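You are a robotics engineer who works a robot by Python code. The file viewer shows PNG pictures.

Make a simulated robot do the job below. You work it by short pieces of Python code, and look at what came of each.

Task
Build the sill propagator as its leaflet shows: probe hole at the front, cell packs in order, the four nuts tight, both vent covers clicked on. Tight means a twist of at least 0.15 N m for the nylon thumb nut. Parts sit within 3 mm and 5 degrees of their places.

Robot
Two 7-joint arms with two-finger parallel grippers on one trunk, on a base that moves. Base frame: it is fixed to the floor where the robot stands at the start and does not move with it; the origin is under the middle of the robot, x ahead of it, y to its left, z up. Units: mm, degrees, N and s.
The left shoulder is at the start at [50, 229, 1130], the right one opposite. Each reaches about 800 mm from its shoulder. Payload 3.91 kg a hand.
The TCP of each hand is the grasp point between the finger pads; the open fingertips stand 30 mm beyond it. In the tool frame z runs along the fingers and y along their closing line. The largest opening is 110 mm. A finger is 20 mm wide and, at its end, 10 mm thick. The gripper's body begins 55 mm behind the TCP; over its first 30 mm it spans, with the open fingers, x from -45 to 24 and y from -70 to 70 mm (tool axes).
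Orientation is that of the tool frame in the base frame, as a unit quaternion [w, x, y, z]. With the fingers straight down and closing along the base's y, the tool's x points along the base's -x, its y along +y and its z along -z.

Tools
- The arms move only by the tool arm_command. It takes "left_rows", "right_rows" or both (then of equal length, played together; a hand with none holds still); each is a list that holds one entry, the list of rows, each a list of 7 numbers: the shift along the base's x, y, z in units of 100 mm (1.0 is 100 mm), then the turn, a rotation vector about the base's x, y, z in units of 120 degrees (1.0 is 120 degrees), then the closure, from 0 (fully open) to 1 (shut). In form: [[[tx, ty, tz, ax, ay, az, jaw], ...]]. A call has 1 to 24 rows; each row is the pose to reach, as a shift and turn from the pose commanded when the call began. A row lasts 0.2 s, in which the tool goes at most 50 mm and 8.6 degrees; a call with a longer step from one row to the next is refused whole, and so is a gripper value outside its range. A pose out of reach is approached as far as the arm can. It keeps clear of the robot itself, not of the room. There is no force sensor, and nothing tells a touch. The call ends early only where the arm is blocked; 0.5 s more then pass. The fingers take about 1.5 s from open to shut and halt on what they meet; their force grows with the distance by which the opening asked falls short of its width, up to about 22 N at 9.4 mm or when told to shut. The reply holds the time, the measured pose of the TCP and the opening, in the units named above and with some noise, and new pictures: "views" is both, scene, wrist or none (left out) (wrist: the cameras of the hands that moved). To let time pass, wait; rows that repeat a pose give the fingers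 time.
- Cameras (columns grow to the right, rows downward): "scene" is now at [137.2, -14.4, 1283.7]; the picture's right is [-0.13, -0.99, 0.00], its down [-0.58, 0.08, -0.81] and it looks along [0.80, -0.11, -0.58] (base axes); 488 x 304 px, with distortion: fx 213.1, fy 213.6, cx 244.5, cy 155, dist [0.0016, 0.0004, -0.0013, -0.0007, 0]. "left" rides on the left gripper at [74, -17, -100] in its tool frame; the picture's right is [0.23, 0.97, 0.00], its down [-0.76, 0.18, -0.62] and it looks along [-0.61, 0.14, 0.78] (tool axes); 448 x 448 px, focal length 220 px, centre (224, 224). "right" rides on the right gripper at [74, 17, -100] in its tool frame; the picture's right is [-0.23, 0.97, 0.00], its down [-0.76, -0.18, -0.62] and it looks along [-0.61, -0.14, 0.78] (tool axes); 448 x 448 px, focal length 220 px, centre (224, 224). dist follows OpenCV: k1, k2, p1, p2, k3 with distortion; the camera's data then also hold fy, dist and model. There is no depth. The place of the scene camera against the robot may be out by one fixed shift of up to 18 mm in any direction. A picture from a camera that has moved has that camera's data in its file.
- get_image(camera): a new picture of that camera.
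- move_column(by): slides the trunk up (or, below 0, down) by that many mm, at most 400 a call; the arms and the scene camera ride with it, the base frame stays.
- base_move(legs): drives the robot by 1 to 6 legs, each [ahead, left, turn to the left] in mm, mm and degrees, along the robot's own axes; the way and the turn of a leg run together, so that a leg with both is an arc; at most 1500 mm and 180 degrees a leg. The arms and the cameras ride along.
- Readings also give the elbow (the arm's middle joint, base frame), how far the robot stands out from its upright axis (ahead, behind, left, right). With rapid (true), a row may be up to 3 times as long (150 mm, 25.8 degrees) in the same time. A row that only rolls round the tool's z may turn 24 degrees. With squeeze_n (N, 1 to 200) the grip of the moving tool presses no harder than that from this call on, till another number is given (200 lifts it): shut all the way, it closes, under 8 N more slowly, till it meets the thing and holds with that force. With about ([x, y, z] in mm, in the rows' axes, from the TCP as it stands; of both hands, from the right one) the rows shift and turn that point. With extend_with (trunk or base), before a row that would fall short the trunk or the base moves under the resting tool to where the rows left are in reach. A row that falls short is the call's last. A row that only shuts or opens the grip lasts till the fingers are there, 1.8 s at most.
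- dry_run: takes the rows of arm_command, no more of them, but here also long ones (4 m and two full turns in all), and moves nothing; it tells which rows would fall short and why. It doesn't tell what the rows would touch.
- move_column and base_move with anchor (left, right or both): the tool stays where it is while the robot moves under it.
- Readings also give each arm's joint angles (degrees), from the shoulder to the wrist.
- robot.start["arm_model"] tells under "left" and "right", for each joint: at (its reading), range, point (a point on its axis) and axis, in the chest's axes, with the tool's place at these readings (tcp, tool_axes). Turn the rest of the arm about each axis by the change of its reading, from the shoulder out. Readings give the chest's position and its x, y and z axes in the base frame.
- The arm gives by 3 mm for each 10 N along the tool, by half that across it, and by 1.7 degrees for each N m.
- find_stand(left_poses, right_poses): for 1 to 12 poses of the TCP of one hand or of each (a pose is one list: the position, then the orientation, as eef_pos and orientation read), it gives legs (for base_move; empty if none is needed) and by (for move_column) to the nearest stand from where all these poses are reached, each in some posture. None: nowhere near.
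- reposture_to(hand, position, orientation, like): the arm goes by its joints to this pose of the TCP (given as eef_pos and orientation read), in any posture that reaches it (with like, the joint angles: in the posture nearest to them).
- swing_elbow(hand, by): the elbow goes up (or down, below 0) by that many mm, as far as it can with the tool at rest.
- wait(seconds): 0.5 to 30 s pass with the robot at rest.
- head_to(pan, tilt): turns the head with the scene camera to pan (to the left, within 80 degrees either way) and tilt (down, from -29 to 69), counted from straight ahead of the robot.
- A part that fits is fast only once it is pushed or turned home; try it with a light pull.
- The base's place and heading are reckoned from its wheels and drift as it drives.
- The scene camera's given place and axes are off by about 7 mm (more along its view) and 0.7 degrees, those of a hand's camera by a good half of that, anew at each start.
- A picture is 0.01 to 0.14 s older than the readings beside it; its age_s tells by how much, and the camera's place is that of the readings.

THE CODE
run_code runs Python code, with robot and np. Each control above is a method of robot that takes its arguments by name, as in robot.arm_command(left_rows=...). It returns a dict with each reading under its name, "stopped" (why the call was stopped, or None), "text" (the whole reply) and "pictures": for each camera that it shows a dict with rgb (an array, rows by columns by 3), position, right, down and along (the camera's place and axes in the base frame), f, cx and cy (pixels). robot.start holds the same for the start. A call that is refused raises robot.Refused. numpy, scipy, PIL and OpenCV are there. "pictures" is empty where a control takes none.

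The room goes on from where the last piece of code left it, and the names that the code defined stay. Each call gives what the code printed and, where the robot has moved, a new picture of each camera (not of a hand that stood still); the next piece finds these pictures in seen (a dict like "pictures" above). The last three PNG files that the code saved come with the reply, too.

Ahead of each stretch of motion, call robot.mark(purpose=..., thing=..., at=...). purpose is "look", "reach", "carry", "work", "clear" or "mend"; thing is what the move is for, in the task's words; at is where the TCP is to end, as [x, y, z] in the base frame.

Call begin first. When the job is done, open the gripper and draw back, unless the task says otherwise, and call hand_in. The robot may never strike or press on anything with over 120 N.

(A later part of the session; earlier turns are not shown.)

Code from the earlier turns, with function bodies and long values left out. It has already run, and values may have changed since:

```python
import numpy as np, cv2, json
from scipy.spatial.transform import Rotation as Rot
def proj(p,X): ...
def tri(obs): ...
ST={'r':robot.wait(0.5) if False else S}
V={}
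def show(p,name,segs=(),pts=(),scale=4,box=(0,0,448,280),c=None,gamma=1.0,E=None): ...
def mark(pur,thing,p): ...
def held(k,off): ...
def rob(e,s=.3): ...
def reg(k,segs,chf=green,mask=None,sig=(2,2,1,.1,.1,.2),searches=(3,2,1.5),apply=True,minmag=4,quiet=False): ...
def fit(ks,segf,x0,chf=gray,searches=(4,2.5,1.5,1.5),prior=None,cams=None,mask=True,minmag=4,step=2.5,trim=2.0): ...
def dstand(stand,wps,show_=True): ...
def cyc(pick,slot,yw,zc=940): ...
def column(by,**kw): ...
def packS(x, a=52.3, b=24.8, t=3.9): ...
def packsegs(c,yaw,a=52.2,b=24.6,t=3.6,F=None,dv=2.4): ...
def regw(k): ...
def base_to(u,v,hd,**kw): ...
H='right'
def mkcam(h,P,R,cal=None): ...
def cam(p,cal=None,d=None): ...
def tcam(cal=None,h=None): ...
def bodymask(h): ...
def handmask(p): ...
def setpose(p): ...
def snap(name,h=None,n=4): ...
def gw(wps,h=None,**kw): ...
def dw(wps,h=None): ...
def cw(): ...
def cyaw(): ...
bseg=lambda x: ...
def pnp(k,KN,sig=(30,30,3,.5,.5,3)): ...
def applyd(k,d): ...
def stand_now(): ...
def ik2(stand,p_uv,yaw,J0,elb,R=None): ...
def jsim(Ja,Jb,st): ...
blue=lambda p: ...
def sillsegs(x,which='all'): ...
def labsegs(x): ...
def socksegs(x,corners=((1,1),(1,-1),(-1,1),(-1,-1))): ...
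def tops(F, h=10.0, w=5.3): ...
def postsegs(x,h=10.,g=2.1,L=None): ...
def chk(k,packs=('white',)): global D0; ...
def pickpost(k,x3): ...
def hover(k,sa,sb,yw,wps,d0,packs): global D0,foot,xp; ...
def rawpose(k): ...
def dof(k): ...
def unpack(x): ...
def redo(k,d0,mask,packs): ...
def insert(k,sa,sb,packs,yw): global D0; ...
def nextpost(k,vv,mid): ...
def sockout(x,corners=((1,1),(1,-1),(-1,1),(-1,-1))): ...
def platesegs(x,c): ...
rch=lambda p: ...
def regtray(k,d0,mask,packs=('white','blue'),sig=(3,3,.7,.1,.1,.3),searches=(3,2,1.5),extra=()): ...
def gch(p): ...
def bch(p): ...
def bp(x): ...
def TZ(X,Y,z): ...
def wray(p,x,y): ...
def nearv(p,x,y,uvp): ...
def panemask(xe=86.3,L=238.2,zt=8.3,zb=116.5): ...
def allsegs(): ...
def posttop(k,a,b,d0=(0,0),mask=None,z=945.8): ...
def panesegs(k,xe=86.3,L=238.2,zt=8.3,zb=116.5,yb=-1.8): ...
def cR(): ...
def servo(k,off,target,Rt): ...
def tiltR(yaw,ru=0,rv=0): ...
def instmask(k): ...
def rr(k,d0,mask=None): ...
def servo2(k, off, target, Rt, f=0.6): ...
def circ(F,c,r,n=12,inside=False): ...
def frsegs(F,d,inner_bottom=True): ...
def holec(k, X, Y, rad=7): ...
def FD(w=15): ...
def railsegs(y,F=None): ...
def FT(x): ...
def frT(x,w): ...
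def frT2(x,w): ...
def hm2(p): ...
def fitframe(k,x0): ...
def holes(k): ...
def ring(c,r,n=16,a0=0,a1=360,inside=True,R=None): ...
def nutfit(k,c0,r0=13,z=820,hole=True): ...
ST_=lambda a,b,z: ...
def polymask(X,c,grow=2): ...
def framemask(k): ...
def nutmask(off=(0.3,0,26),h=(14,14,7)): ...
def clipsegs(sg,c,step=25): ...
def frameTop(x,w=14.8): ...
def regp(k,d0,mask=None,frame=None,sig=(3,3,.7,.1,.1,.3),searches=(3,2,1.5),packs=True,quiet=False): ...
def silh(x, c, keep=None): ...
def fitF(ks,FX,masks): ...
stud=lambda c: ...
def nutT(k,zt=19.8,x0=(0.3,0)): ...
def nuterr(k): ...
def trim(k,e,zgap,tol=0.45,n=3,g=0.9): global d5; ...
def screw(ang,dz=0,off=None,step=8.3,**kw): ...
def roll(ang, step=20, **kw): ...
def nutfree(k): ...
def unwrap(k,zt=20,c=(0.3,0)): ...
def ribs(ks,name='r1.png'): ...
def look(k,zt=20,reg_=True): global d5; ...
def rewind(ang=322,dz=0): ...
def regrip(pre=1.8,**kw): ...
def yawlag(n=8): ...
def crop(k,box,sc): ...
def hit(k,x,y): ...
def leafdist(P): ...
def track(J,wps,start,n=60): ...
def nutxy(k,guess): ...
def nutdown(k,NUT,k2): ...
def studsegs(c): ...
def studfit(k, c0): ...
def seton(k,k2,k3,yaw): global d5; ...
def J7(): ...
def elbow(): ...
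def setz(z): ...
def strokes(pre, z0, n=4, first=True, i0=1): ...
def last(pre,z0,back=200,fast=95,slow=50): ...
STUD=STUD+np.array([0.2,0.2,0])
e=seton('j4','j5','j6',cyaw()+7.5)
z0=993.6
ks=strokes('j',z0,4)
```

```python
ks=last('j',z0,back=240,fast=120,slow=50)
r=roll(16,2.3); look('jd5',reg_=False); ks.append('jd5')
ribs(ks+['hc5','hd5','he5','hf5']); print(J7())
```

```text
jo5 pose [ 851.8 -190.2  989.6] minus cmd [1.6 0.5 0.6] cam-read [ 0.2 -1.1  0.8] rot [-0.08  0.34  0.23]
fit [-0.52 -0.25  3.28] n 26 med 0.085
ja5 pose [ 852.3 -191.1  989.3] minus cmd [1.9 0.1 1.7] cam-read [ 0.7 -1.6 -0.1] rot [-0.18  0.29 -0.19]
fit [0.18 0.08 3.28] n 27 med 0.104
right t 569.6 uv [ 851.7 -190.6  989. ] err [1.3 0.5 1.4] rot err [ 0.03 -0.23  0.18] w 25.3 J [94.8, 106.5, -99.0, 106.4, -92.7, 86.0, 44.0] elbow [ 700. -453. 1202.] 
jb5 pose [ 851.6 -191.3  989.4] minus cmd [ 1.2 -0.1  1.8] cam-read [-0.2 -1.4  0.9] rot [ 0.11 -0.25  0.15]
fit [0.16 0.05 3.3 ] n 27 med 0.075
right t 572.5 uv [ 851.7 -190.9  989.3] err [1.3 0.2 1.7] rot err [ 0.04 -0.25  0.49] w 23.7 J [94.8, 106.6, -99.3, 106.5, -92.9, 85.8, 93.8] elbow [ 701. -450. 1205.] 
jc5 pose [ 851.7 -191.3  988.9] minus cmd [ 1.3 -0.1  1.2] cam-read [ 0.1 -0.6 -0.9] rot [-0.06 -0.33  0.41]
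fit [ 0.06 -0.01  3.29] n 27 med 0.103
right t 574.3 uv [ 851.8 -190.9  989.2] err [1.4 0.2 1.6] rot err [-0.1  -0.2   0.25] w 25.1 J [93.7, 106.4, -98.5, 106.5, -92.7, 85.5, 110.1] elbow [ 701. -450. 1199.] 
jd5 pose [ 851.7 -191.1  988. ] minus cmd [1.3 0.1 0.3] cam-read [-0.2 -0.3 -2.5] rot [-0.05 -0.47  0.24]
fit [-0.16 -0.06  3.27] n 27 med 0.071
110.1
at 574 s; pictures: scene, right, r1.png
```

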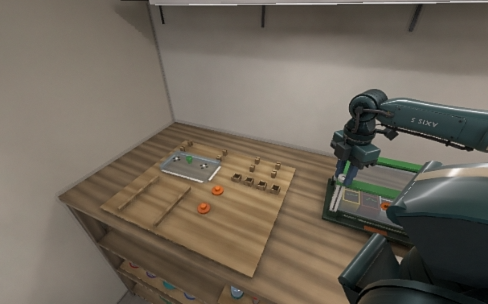

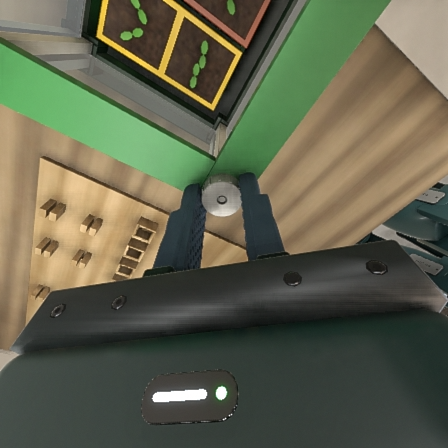

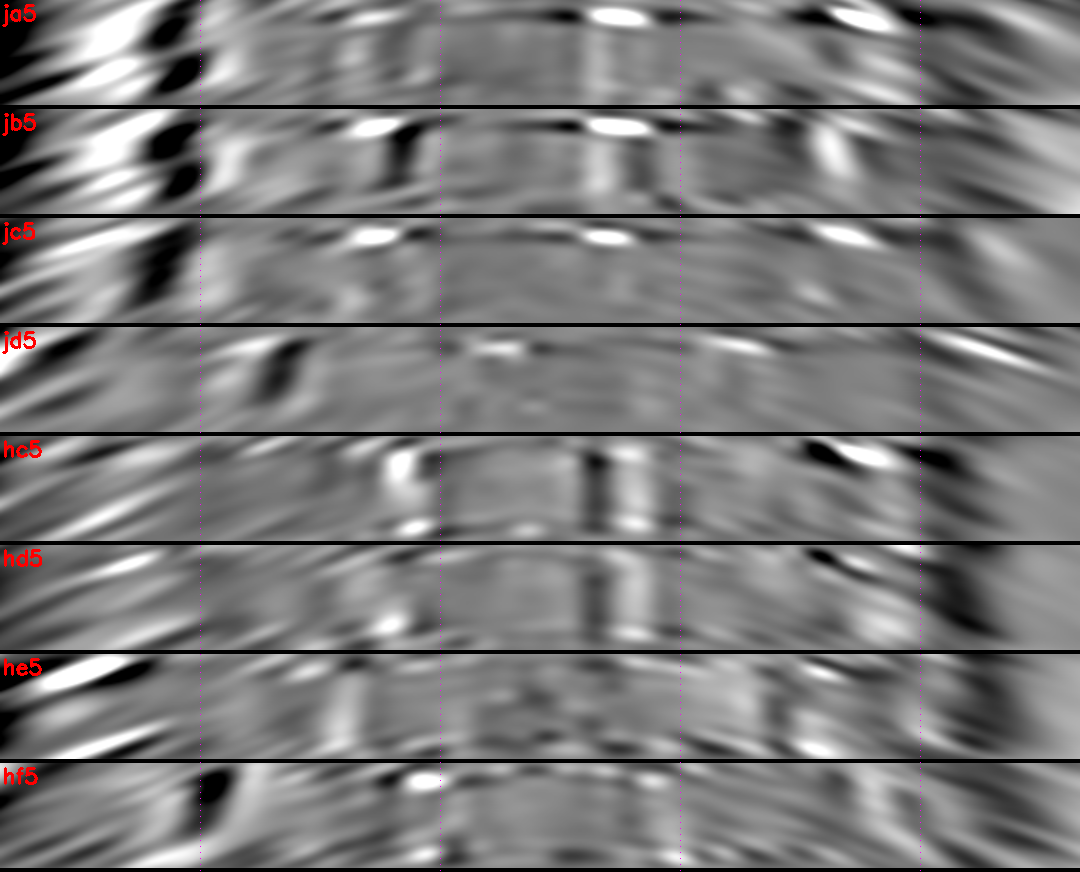

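```python
L0=np.array([862,368,825.])
ims=[]
for k in V:
    p=V[k]
    if 'Rw' not in p: continue
    c=cam(p); d=(L0-c['position'])@c['along']
    if d<50: continue
    x,y=proj(c,[L0])[0]
    if 10<x<438 and 5<y<260 : print(k,round(x),round(y),'dist',round(np.linalg.norm(L0-c['position'])),c['position'].round(0))
```

```text
y1 54 140 dist 393 [1007.  166. 1129.]
y2 55 139 dist 393 [1006.  166. 1130.]
w1 422 260 dist 345 [727. 101. 998.]
r1 318 259 dist 682 [ 556.  -69. 1251.]
a2 159 185 dist 293 [ 972.  480. 1072.]
a3 147 208 dist 253 [ 974.  480. 1022.]
a4 155 189 dist 285 [ 975.  479. 1062.]
b6 102 98 dist 317 [1006.  380. 1108.]
b7 115 195 dist 314 [1030.  479. 1066.]
b8 102 216 dist 282 [1028.  479. 1023.]
b9 116 197 dist 312 [1029.  480. 1064.]
f1 336 130 dist 295 [ 757.  465. 1083.]
f2 422 164 dist 165 [768. 440. 940.]
f3 421 163 dist 166 [768. 440. 941.]
f4 387 145 dist 189 [768. 440. 972.]
at 574 s; pictures: none, as the robot has not moved
```

```python
show(V['f2'],'r0.png',scale=6,box=(250,40,448,270))
show(V['f1'],'r1.png',scale=6,box=(248,50,448,230))
show(V['a3'],'r2.png',scale=6,box=(50,120,250,290))
```

```text
at 574 s; pictures: r0.png, r1.png, r2.png
```

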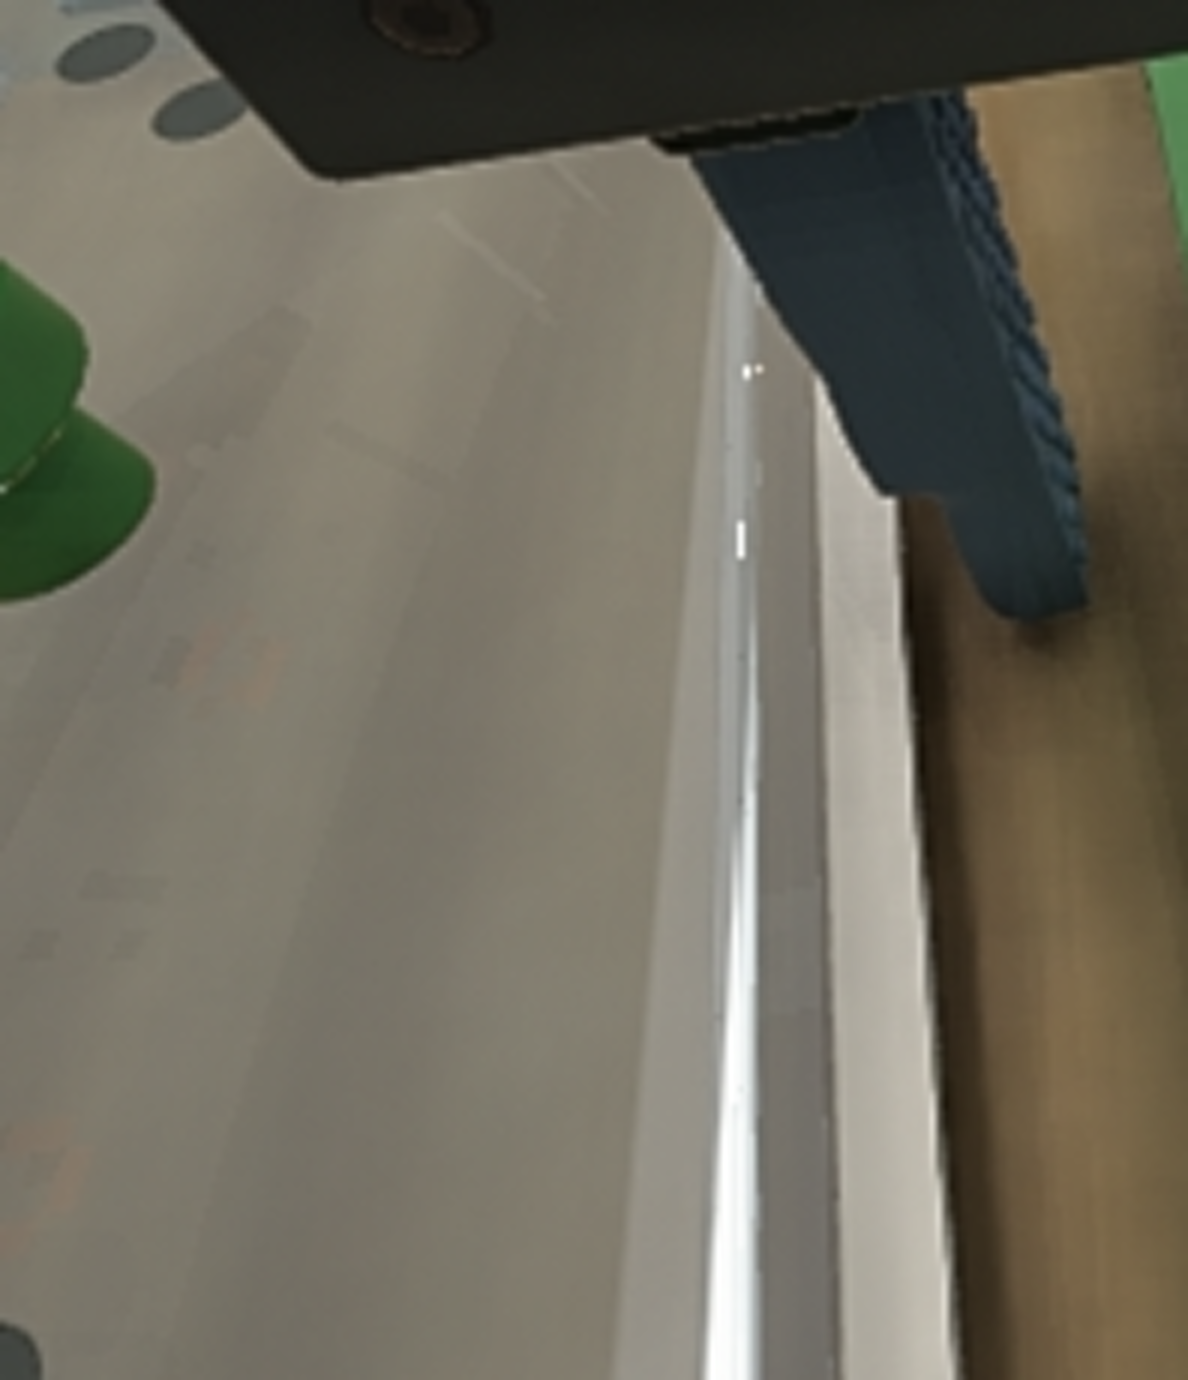

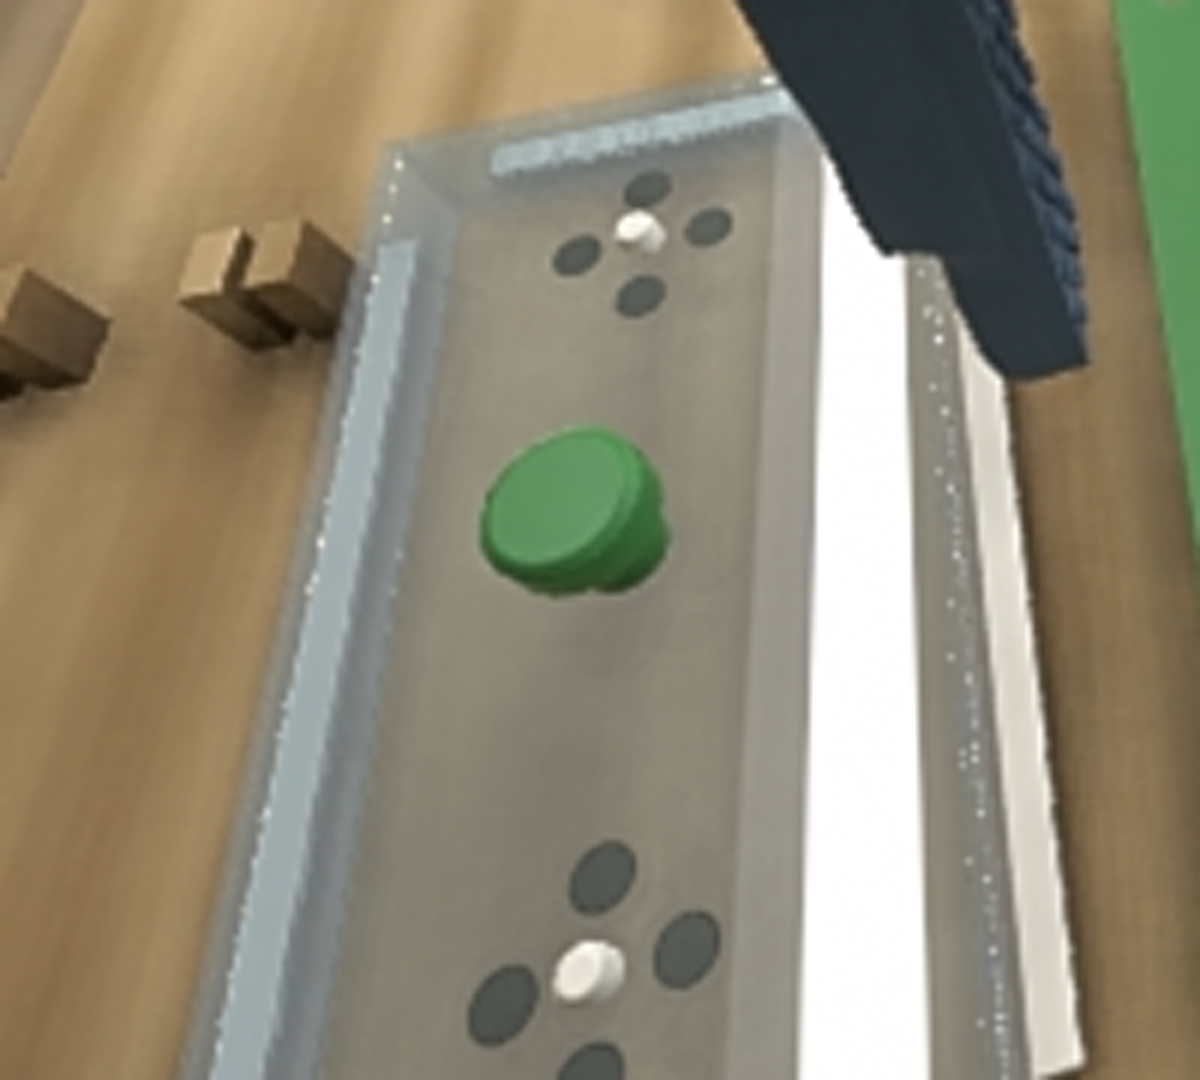

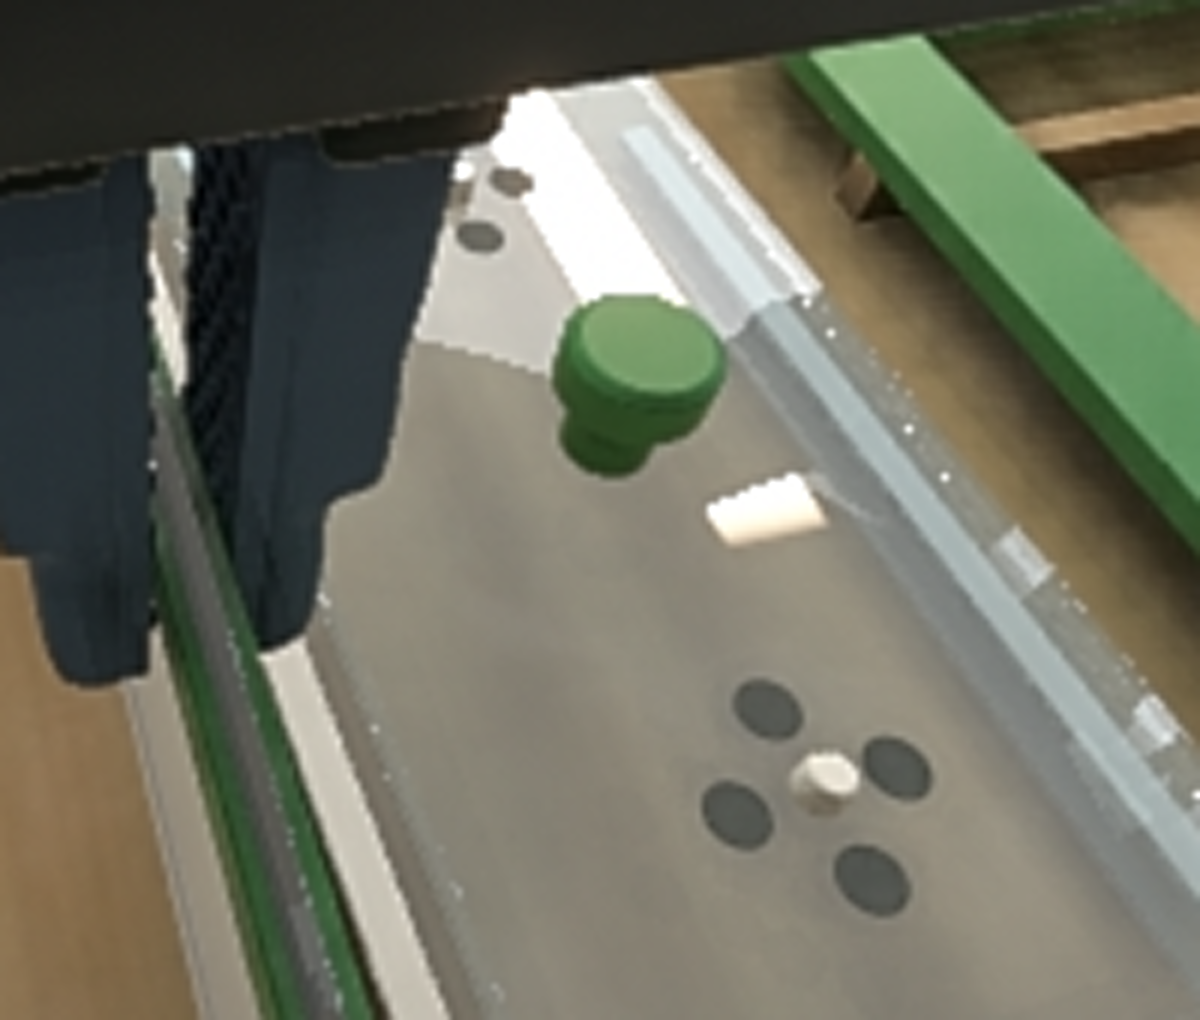

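```python
show(V['b9'],'r0.png',scale=6,box=(0,110,230,310))
show(V['b6'],'r1.png',scale=6,box=(0,0,230,210))
show(V['f1'],'r2.png',scale=5,box=(228,0,448,250))
```

```text
at 574 s; pictures: r0.png, r1.png, r2.png
```

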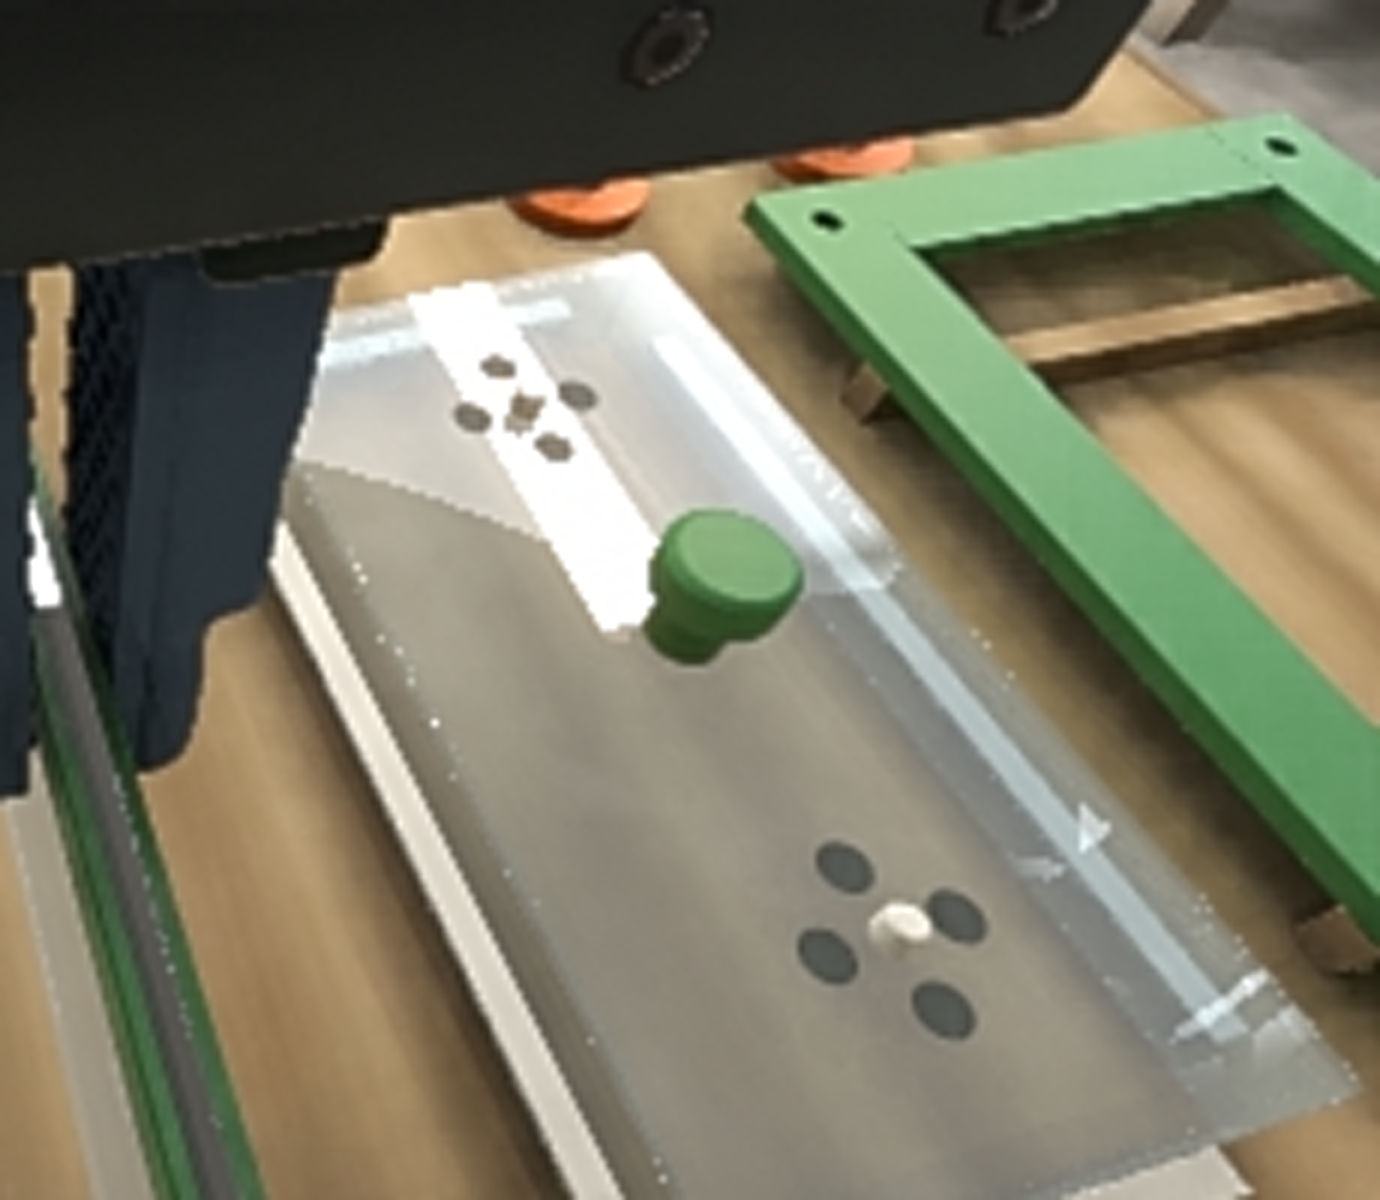

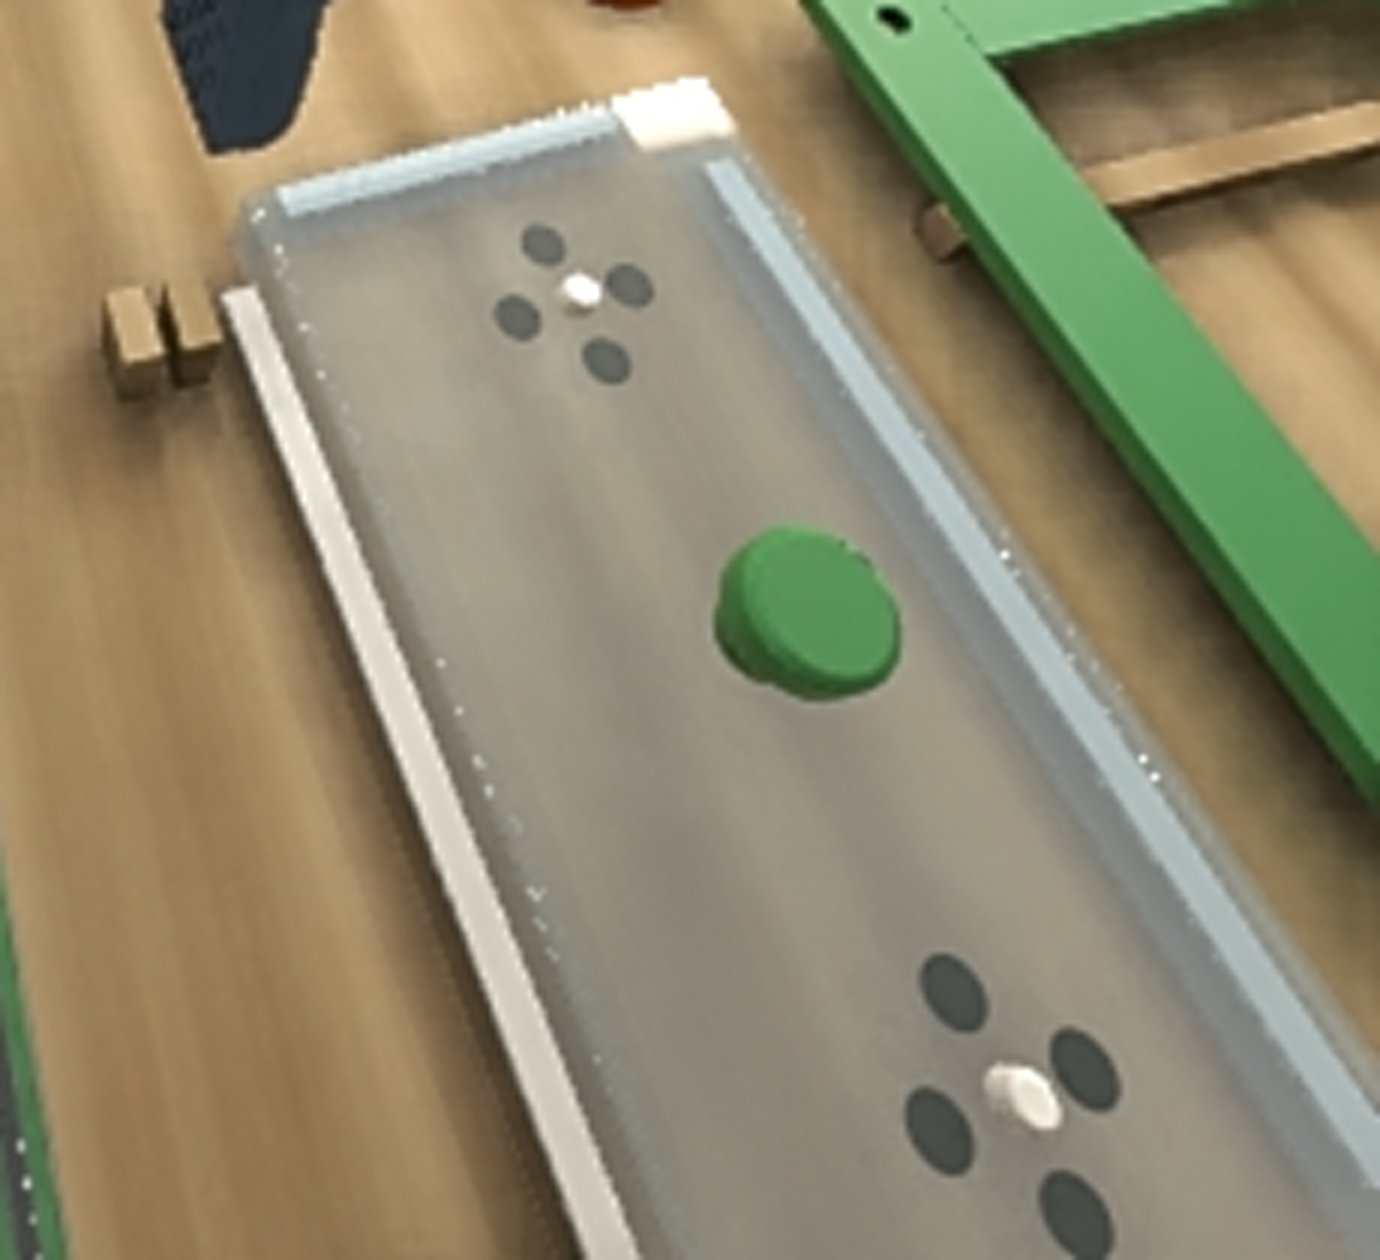

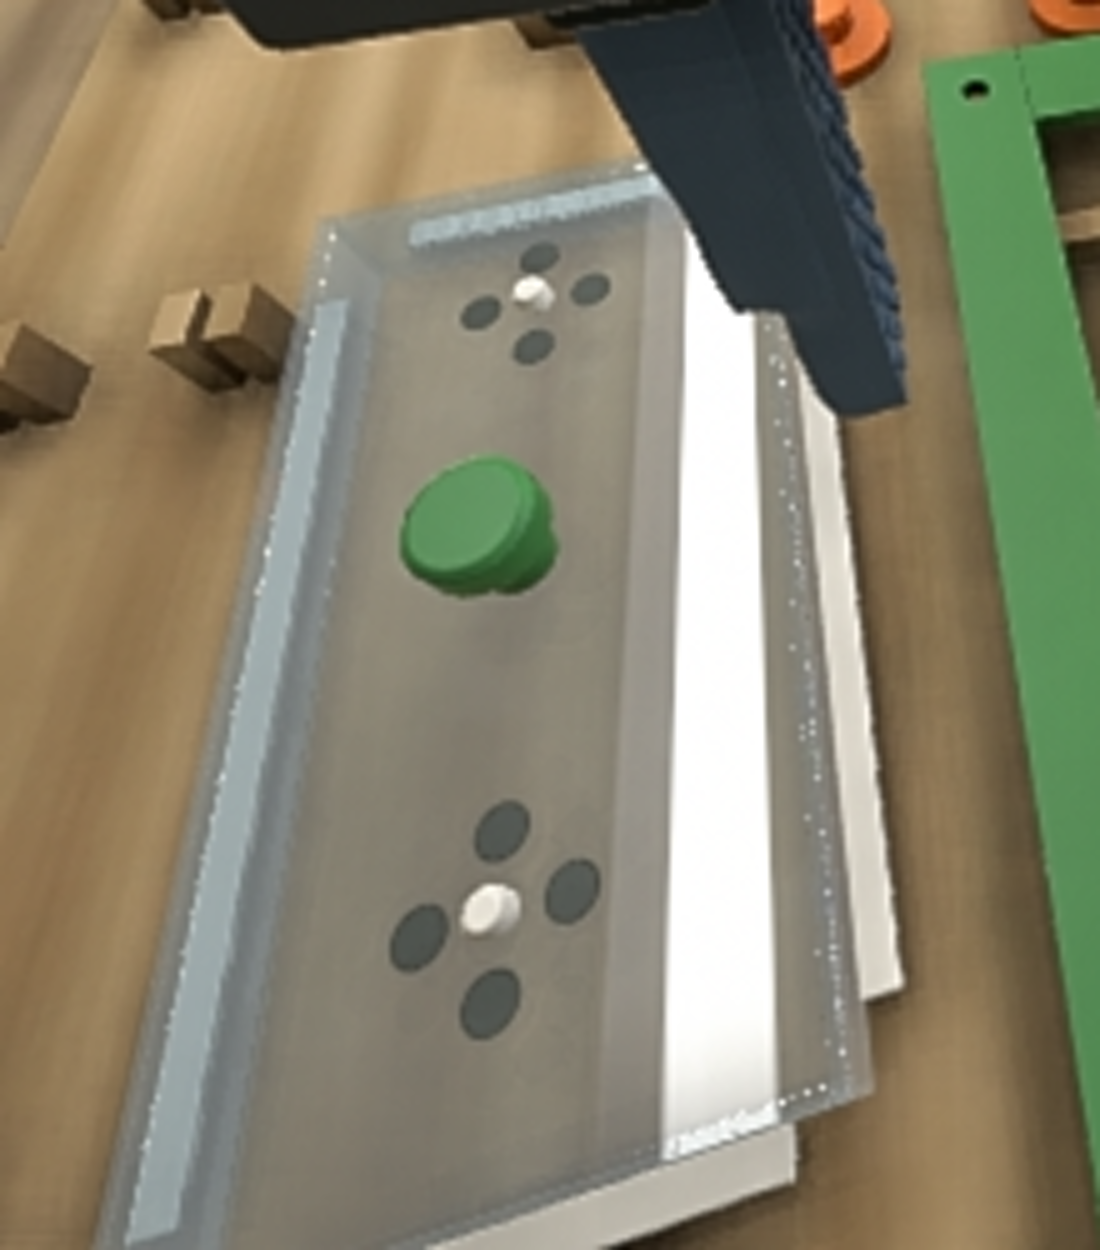

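```python
BX={'b9':((0,110,230,310),6),'b6':((0,0,230,210),6),'f1':((228,0,448,250),5),'a3':((50,120,250,290),6)}
def ob(k,X,Y):
    b,s=BX[k]; return (cam(V[k]),b[2]-(X+.5)/s,b[3]-(Y+.5)/s)
F={'n-v':dict(b9=(844,868),b6=(953,992),f1=(502,830),a3=(768,709)),'n-u':dict(b9=(956,916),b6=(1085,1070),f1=(573,890),a3=(897,768)),
'n+u':dict(b9=(828,956),b6=(939,1130),f1=(418,937),a3=(737,815)),'n+v':dict(b9=(944,1010),b6=(1076,1216),f1=(490,1003),a3=(872,880)),
'f-v':dict(b9=(498,367),b6=(542,245),f1=(539,258)),'f-u':dict(b9=(577,395),b6=(629,286),f1=(590,289)),'f+u':dict(b9=(472,416),b6=(518,318),f1=(480,313)),'f+v':dict(b9=(553,447),b6=(606,361),f1=(533,347)),
'pegn':dict(b9=(908,922),b6=(1035,1098),f1=(484,909),a3=(833,773)),'pegf':dict(b6=(583,290),f1=(530,290)),
'knob':dict(b9=(735,553),b6=(825,612),f1=(465,516),a3=(645,343)),
'c+u-v':dict(b6=(262,190),f1=(322,220)),'c-u-v':dict(b9=(648,252),b6=(706,76),f1=(640,158)),
'fl+u-v outer':dict(b6=(222,292),f1=(318,302)),'fl+u-v inner':dict(b6=(252,286),f1=(346,298)),'fl-u+v':dict(f1=(902,985),b9=(1248,1035))}
for n,d in F.items(): print(n,tri([ob(k,*xy) for k,xy in d.items()]))
```

```text
n-v (array([864.2, 415.3, 837.2]), [1.1, 0.5, 2.2, 1.2])
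n-u (array([850.5, 428. , 837.3]), [1.0, 0.4, 2.1, 1.3])
n+u (array([876.9, 429. , 837.5]), [1.1, 0.4, 2.1, 1.3])
n+v (array([863.3, 441.7, 837.5]), [1.1, 0.4, 2.1, 1.3])
f-v (array([869.4, 283.8, 837.6]), [0.8, 1.1, 1.2])
f-u (array([855.7, 296.8, 838. ]), [1.0, 1.1, 1.3])
f+u (array([882.2, 297.6, 837.9]), [0.5, 1.0, 1.3])
f+v (array([868.4, 310.3, 837.7]), [0.9, 1.0, 1.3])
pegn (array([863.5, 428.1, 842.9]), [1.0, 0.2, 2.0, 1.3])
pegf (array([868.7, 296.4, 842.5]), [1.0, 1.0])
knob (array([866.3, 363.1, 863.4]), [1.0, 1.3, 1.9, 1.2])
c+u-v (array([926. , 258.5, 839.1]), [0.3, 0.3])
c-u-v (array([834.3, 272.6, 862.3]), [4.6, 6.9, 3.3])
fl+u-v outer (array([936.4, 270. , 817.4]), [1.3, 1.3])
fl+u-v inner (array([929.3, 270.2, 817.3]), [1.2, 1.2])
fl-u+v (array([796.1, 454. , 816.9]), [1.6, 1.6])
at 574 s; pictures: none, as the robot has not moved
```

```python
st0=stand_now(); J=ST['r']['right_joint angles']; print(st0,J,cyaw())
import copy
for bv in (10,23,36):
    st=(st0[0],bv,st0[2],st0[3])
    c0=cw()+[0,bv-st0[1],0]
    wps=[(c0+[0,0,50],140),(np.array([866.2,362.7,960]),182),(np.array([866.2,362.7,872]),182),(np.array([866.2,362.7,960]),182),(np.array([870,0,1075]),182),(np.array([927,-316.8,1060]),181),(np.array([927,-316.8,1015]),181),(np.array([928,-383,1045]),181),(np.array([928,-383,1015]),181)]
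    out=track(J,wps,(c0,cyaw()))
    print('base v',bv,'min leaf',min(o[2] for o in out))
    for w in wps[1:]:
        o=min(out,key=lambda o:np.linalg.norm(o[0]-w[0])); print('  ',o)
print(robot.start['arm_model']['right'])
```

```text
(np.float64(232.5529097311745), np.float64(-201.7998340878126), np.float64(63.99728100960329), 1209.5) [93.7, 106.4, -98.5, 106.5, -92.7, 85.5, 110.1] 133.87189289026335
base v 10 min leaf 166
   (array([866., 363., 958.]), array([ 737.,   95., 1190.]), 425, array([ 86.,  41., -96.,  45., -86.,  82.,  66.]))
   (array([866., 363., 879.]), array([ 721.,  112., 1150.]), 429, array([ 77.,  36., -96.,  36., -85.,  74.,  62.]))
   (array([866., 363., 958.]), array([ 737.,   95., 1190.]), 425, array([ 86.,  41., -96.,  45., -86.,  82.,  66.]))
   (array([ 870.,    6., 1073.]), array([ 705., -237., 1197.]), 182, array([102., 106., -89., 102., -91., 103.,  58.]))
   (array([ 927., -317., 1051.]), array([ 631., -304., 1190.]), 179, array([  98.,  124.,  -82.,   63., -101.,  101.,    0.]))
   (array([ 927., -320., 1016.]), array([ 628., -305., 1178.]), 172, array([ 101.,  125.,  -89.,   63., -101.,   96.,   -0.]))
   (array([ 928., -374., 1041.]), array([ 639., -299., 1195.]), 179, array([  97.,  123.,  -82.,   49., -102.,   98.,  -12.]))
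   (array([ 928., -383., 1015.]), array([ 641., -297., 1185.]), 171, array([ 100.,  122.,  -87.,   46., -102.,   95.,  -14.]))
base v 23 min leaf 172
   (array([866., 363., 954.]), array([ 744.,   92., 1190.]), 429, array([ 86.,  44., -97.,  50., -86.,  81.,  68.]))
   (array([866., 363., 874.]), array([ 731.,  109., 1151.]), 433, array([ 77.,  39., -97.,  41., -85.,  73.,  64.]))
   (array([866., 363., 954.]), array([ 744.,   92., 1190.]), 429, array([ 86.,  44., -97.,  50., -86.,  81.,  68.]))
   (array([ 870.,    8., 1072.]), array([ 699., -230., 1195.]), 186, array([101., 108., -88., 102., -91., 103.,  56.]))
   (array([ 927., -317., 1052.]), array([ 632., -291., 1192.]), 184, array([  97.,  124.,  -82.,   60., -101.,  100.,   -2.]))
   (array([ 927., -320., 1016.]), array([ 629., -291., 1179.]), 176, array([ 101.,  125.,  -88.,   60., -101.,   96.,   -3.]))
   (array([ 928., -374., 1041.]), array([ 643., -283., 1198.]), 184, array([  96.,  122.,  -82.,   45., -102.,   97.,  -15.]))
   (array([ 928., -383., 1015.]), array([ 646., -281., 1188.]), 176, array([  99.,  121.,  -86.,   42., -102.,   94.,  -17.]))
base v 36 min leaf 179
   (array([866., 362., 960.]), array([ 751.,   88., 1195.]), 433, array([ 87.,  47., -97.,  55., -86.,  81.,  69.]))
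   (array([866., 363., 882.]), array([ 741.,  104., 1159.]), 437, array([ 78.,  43., -97.,  48., -86.,  73.,  66.]))
   (array([866., 362., 960.]), array([ 751.,   88., 1195.]), 433, array([ 87.,  47., -97.,  55., -86.,  81.,  69.]))
   (array([ 870.,    4., 1074.]), array([ 691., -227., 1194.]), 189, array([101., 110., -87., 102., -91., 104.,  54.]))
   (array([ 927., -317., 1051.]), array([ 633., -277., 1194.]), 189, array([  97.,  124.,  -82.,   57., -101.,  100.,   -5.]))
   (array([ 927., -320., 1017.]), array([ 631., -278., 1181.]), 182, array([ 101.,  125.,  -88.,   57., -101.,   96.,   -5.]))
   (array([ 928., -374., 1041.]), array([ 649., -266., 1201.]), 190, array([  95.,  120.,  -81.,   40., -102.,   97.,  -19.]))
   (array([ 928., -383., 1015.]), array([ 653., -262., 1191.]), 182, array([  99.,  119.,  -86.,   36., -102.,   94.,  -21.]))
{'at': [-21.27, 133.15, 28.49, 115.57, -53.14, 74.32, -140.77], 'range': [[-66.0, 170.0], [-23.0, 147.0], [-147.0, 147.0], [2.0, 144.0], [-164.0, 164.0], [-115.0, 115.0], [-172.0, 172.0]], 'point': [[50.0, -164.6, 0.0], [50.0, -229.0, 0.0], [73.1, -296.8, 59.3], [145.8, -448.6, 197.7], [230.0, -400.5, 183.3], [382.1, -276.2, 128.2], [382.1, -276.2, 73.2]], 'axis': [[0.0, -1.0, 0.0], [-0.9319, 0.0, 0.3627], [0.2481, -0.7295, 0.6374], [-0.2119, 0.6011, 0.7705], [0.7456, 0.6091, -0.2701], [-0.6326, 0.7745, 0.0002], [-0.0001, 0.0002, -1.0]], 'slides': [False, False, False, False, False, False, False], 'tcp': [382.1, -276.2, -61.8], 'tool_axes': [[-1.0, -0.0002, 0.0001], [-0.0002, 1.0, 0.0002], [-0.0001, 0.0002, -1.0]]}
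at 574 s; pictures: none, as the robot has not moved
```

```python
c0=cw(); y0=cyaw()
mark('clear','nut',c0+[0,15,55])
r=gw([(c0+[0,0,1.5],cR(),0.55)],ease=False,hold=1,quiet=True)
r=gw([(c0+[0,0,30],y0+3),(c0+[0,15,55],y0+15)])
LID0=np.array([866.2,362.7,863.4])
mark('reach','lid',LID0+[0,0,8])
r=base_to(232,27,64)
r=gw([(LID0+[-3,-60,95],178),(LID0+[0,0,70],182.2)])
p=snap('k1'); show(p,'r0.png',pts=[LID0])
st=stand_now(); print(st)
```

```text
right t 576.0 uv [ 850.  -176.4 1044.7] err [-0.4 -0.3  2.1] rot err [ 0.07 -0.15  0.04] w 49.4 J [99.9, 104.1, -93.7, 106.0, -90.8, 96.2, 97.0] elbow [ 710. -443. 1198.] 
[[205.39676545085584, 100.80594491451134, 0]]
base uv [235.4  25.2   0. ] hd 63.697281009603294 None
right t 581.0 uv [866.9 360.6 932.7] err [ 0.7 -2.1 -0.7] rot err [-0.   -0.   -0.05] w 49.4 J [84.3, 44.3, -99.1, 50.4, -84.7, 77.3, 67.5] elbow [ 745.   95. 1186.] 
k1 pose [866.6 360.9 932. ] minus cmd [ 0.4 -1.8 -1.4] cam-read [-0.6  0.5 -1.4] rot [-0.02 -0.01 -0.04]
(np.float64(235.63529882138852), np.float64(29.206527031305825), np.float64(63.8972810096033), 1212.3)
at 581 s; pictures: scene, right, left, r0.png
```

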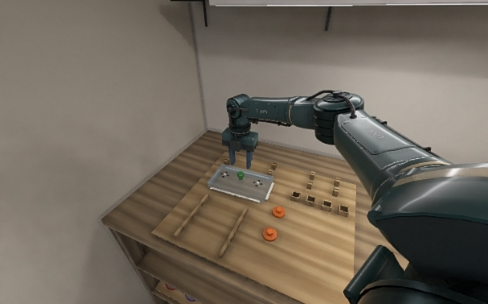

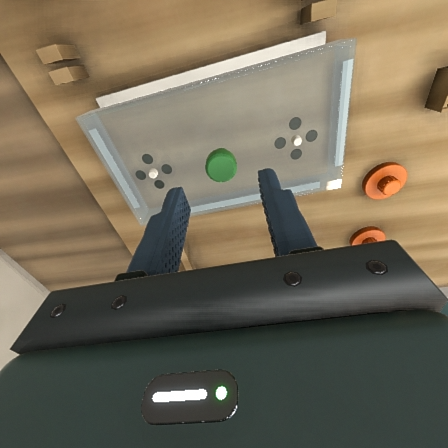

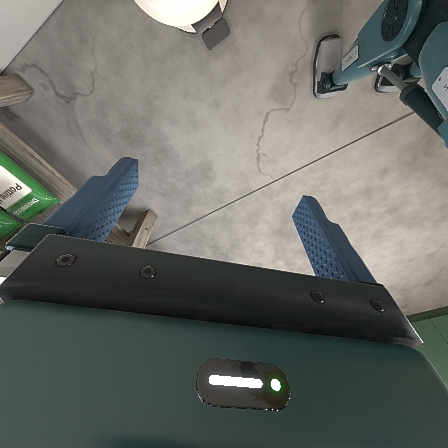

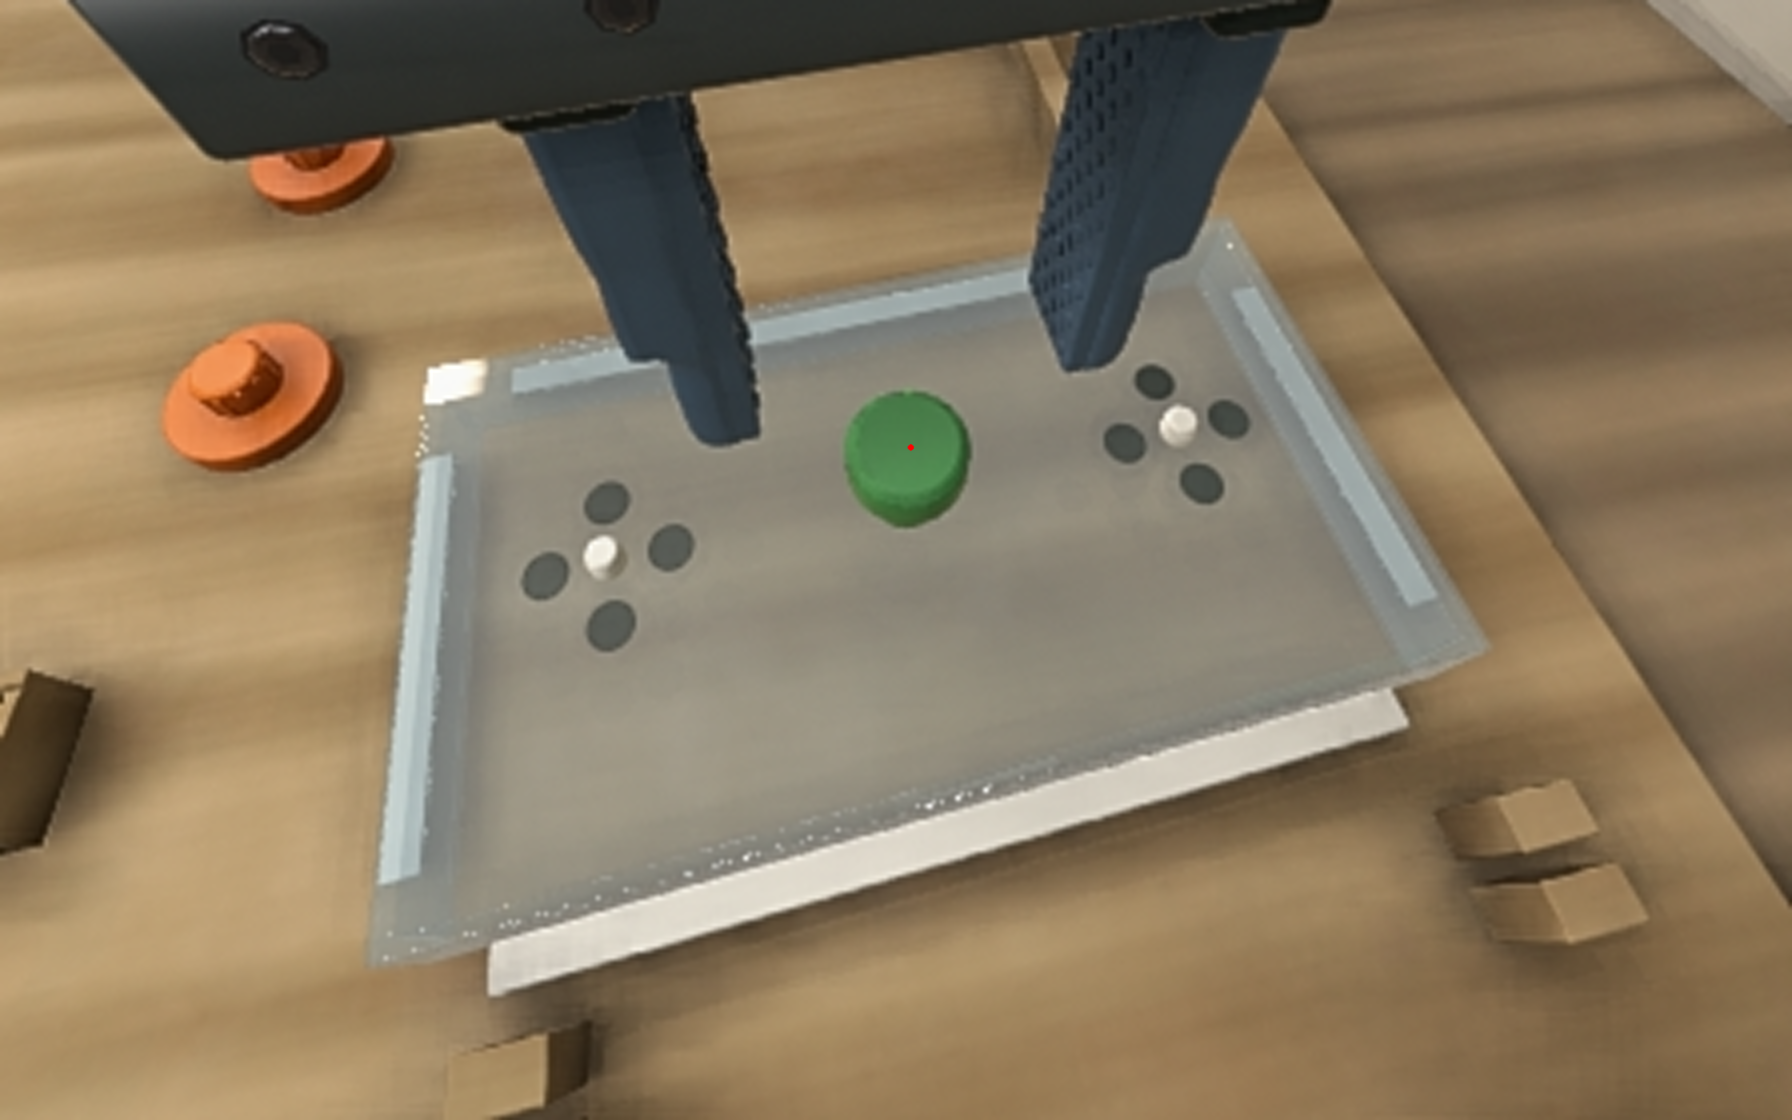

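```python
LP=dict(dp=65.8,rh=13.2,r=4.6,fz=-20.5,fa=67.,fb=116.,la=92.,lb=42.,ia=59.,ib=108.)
def lidR(x): return Rot.from_euler('z',x[3],degrees=True)*(Rot.from_rotvec([x[4],x[5],0],degrees=True) if len(x)>=6 else Rot.identity())
def lidholes(c,R,L=None):
    L=L or LP; S=[]
    for sb in(1,-1):
        for da,db in((1,0),(-1,0),(0,1),(0,-1)):
            S+=ring(np.array(c)+R.apply([da*L['rh'],sb*L['dp']+db*L['rh'],0]),L['r'],6,inside=False,R=R)
    return S
def lidflange(c,R,L=None,inner=False):
    L=L or LP; S=[]; W=lambda a,b:np.array(c)+R.apply([a,b,L['fz']])
    for s in(1,-1):
        S.append((W(s*L['fa'],-L['la']),W(s*L['fa'],L['la']),W(s*(L['fa']-4),0),1))
        S.append((W(-L['lb'],s*L['fb']),W(L['lb'],s*L['fb']),W(0,s*(L['fb']-4)),1))
        for t in(1,-1):
            S.append((W(s*L['fa'],t*L['la']),W(s*L['ia'],t*L['la']),W(s*(L['fa']-4),0),1))
            S.append((W(t*L['lb'],s*L['fb']),W(t*L['lb'],s*L['ib']),W(0,s*(L['fb']-4)),1))
        if inner:
            S.append((W(s*L['ia'],-L['la']),W(s*L['ia'],L['la']),W(s*(L['fa']-4),0),1))
            S.append((W(-L['lb'],s*L['ib']),W(L['lb'],s*L['ib']),W(0,s*(L['fb']-4)),1))
    return S
bm=bodymask(H)>0
def sg(x): return lidholes([x[0],x[1],837.6],Rot.from_euler('z',x[2],degrees=True),dict(LP,dp=x[3],rh=x[4],r=x[5]))
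x,E=fit(['k1'],sg,[866.2,362.7,2.2,65.8,13.2,4.6],searches=(4,2.5,1.5,1.5),trim=.3,step=1,mask=bm)
LW=np.array([x[0],x[1],837.6,x[2]]); LP.update(dp=x[3],rh=x[4],r=x[5])
show(V['k1'],'r0.png',segs=lidholes(LW[:3],lidR(LW))+lidflange(LW[:3],lidR(LW),inner=True),scale=6,box=(70,20,370,240))
```

```text
fit [865.4  362.25   2.52  65.5   13.14   4.91] n 286 med 0.204
at 581 s; pictures: r0.png
```

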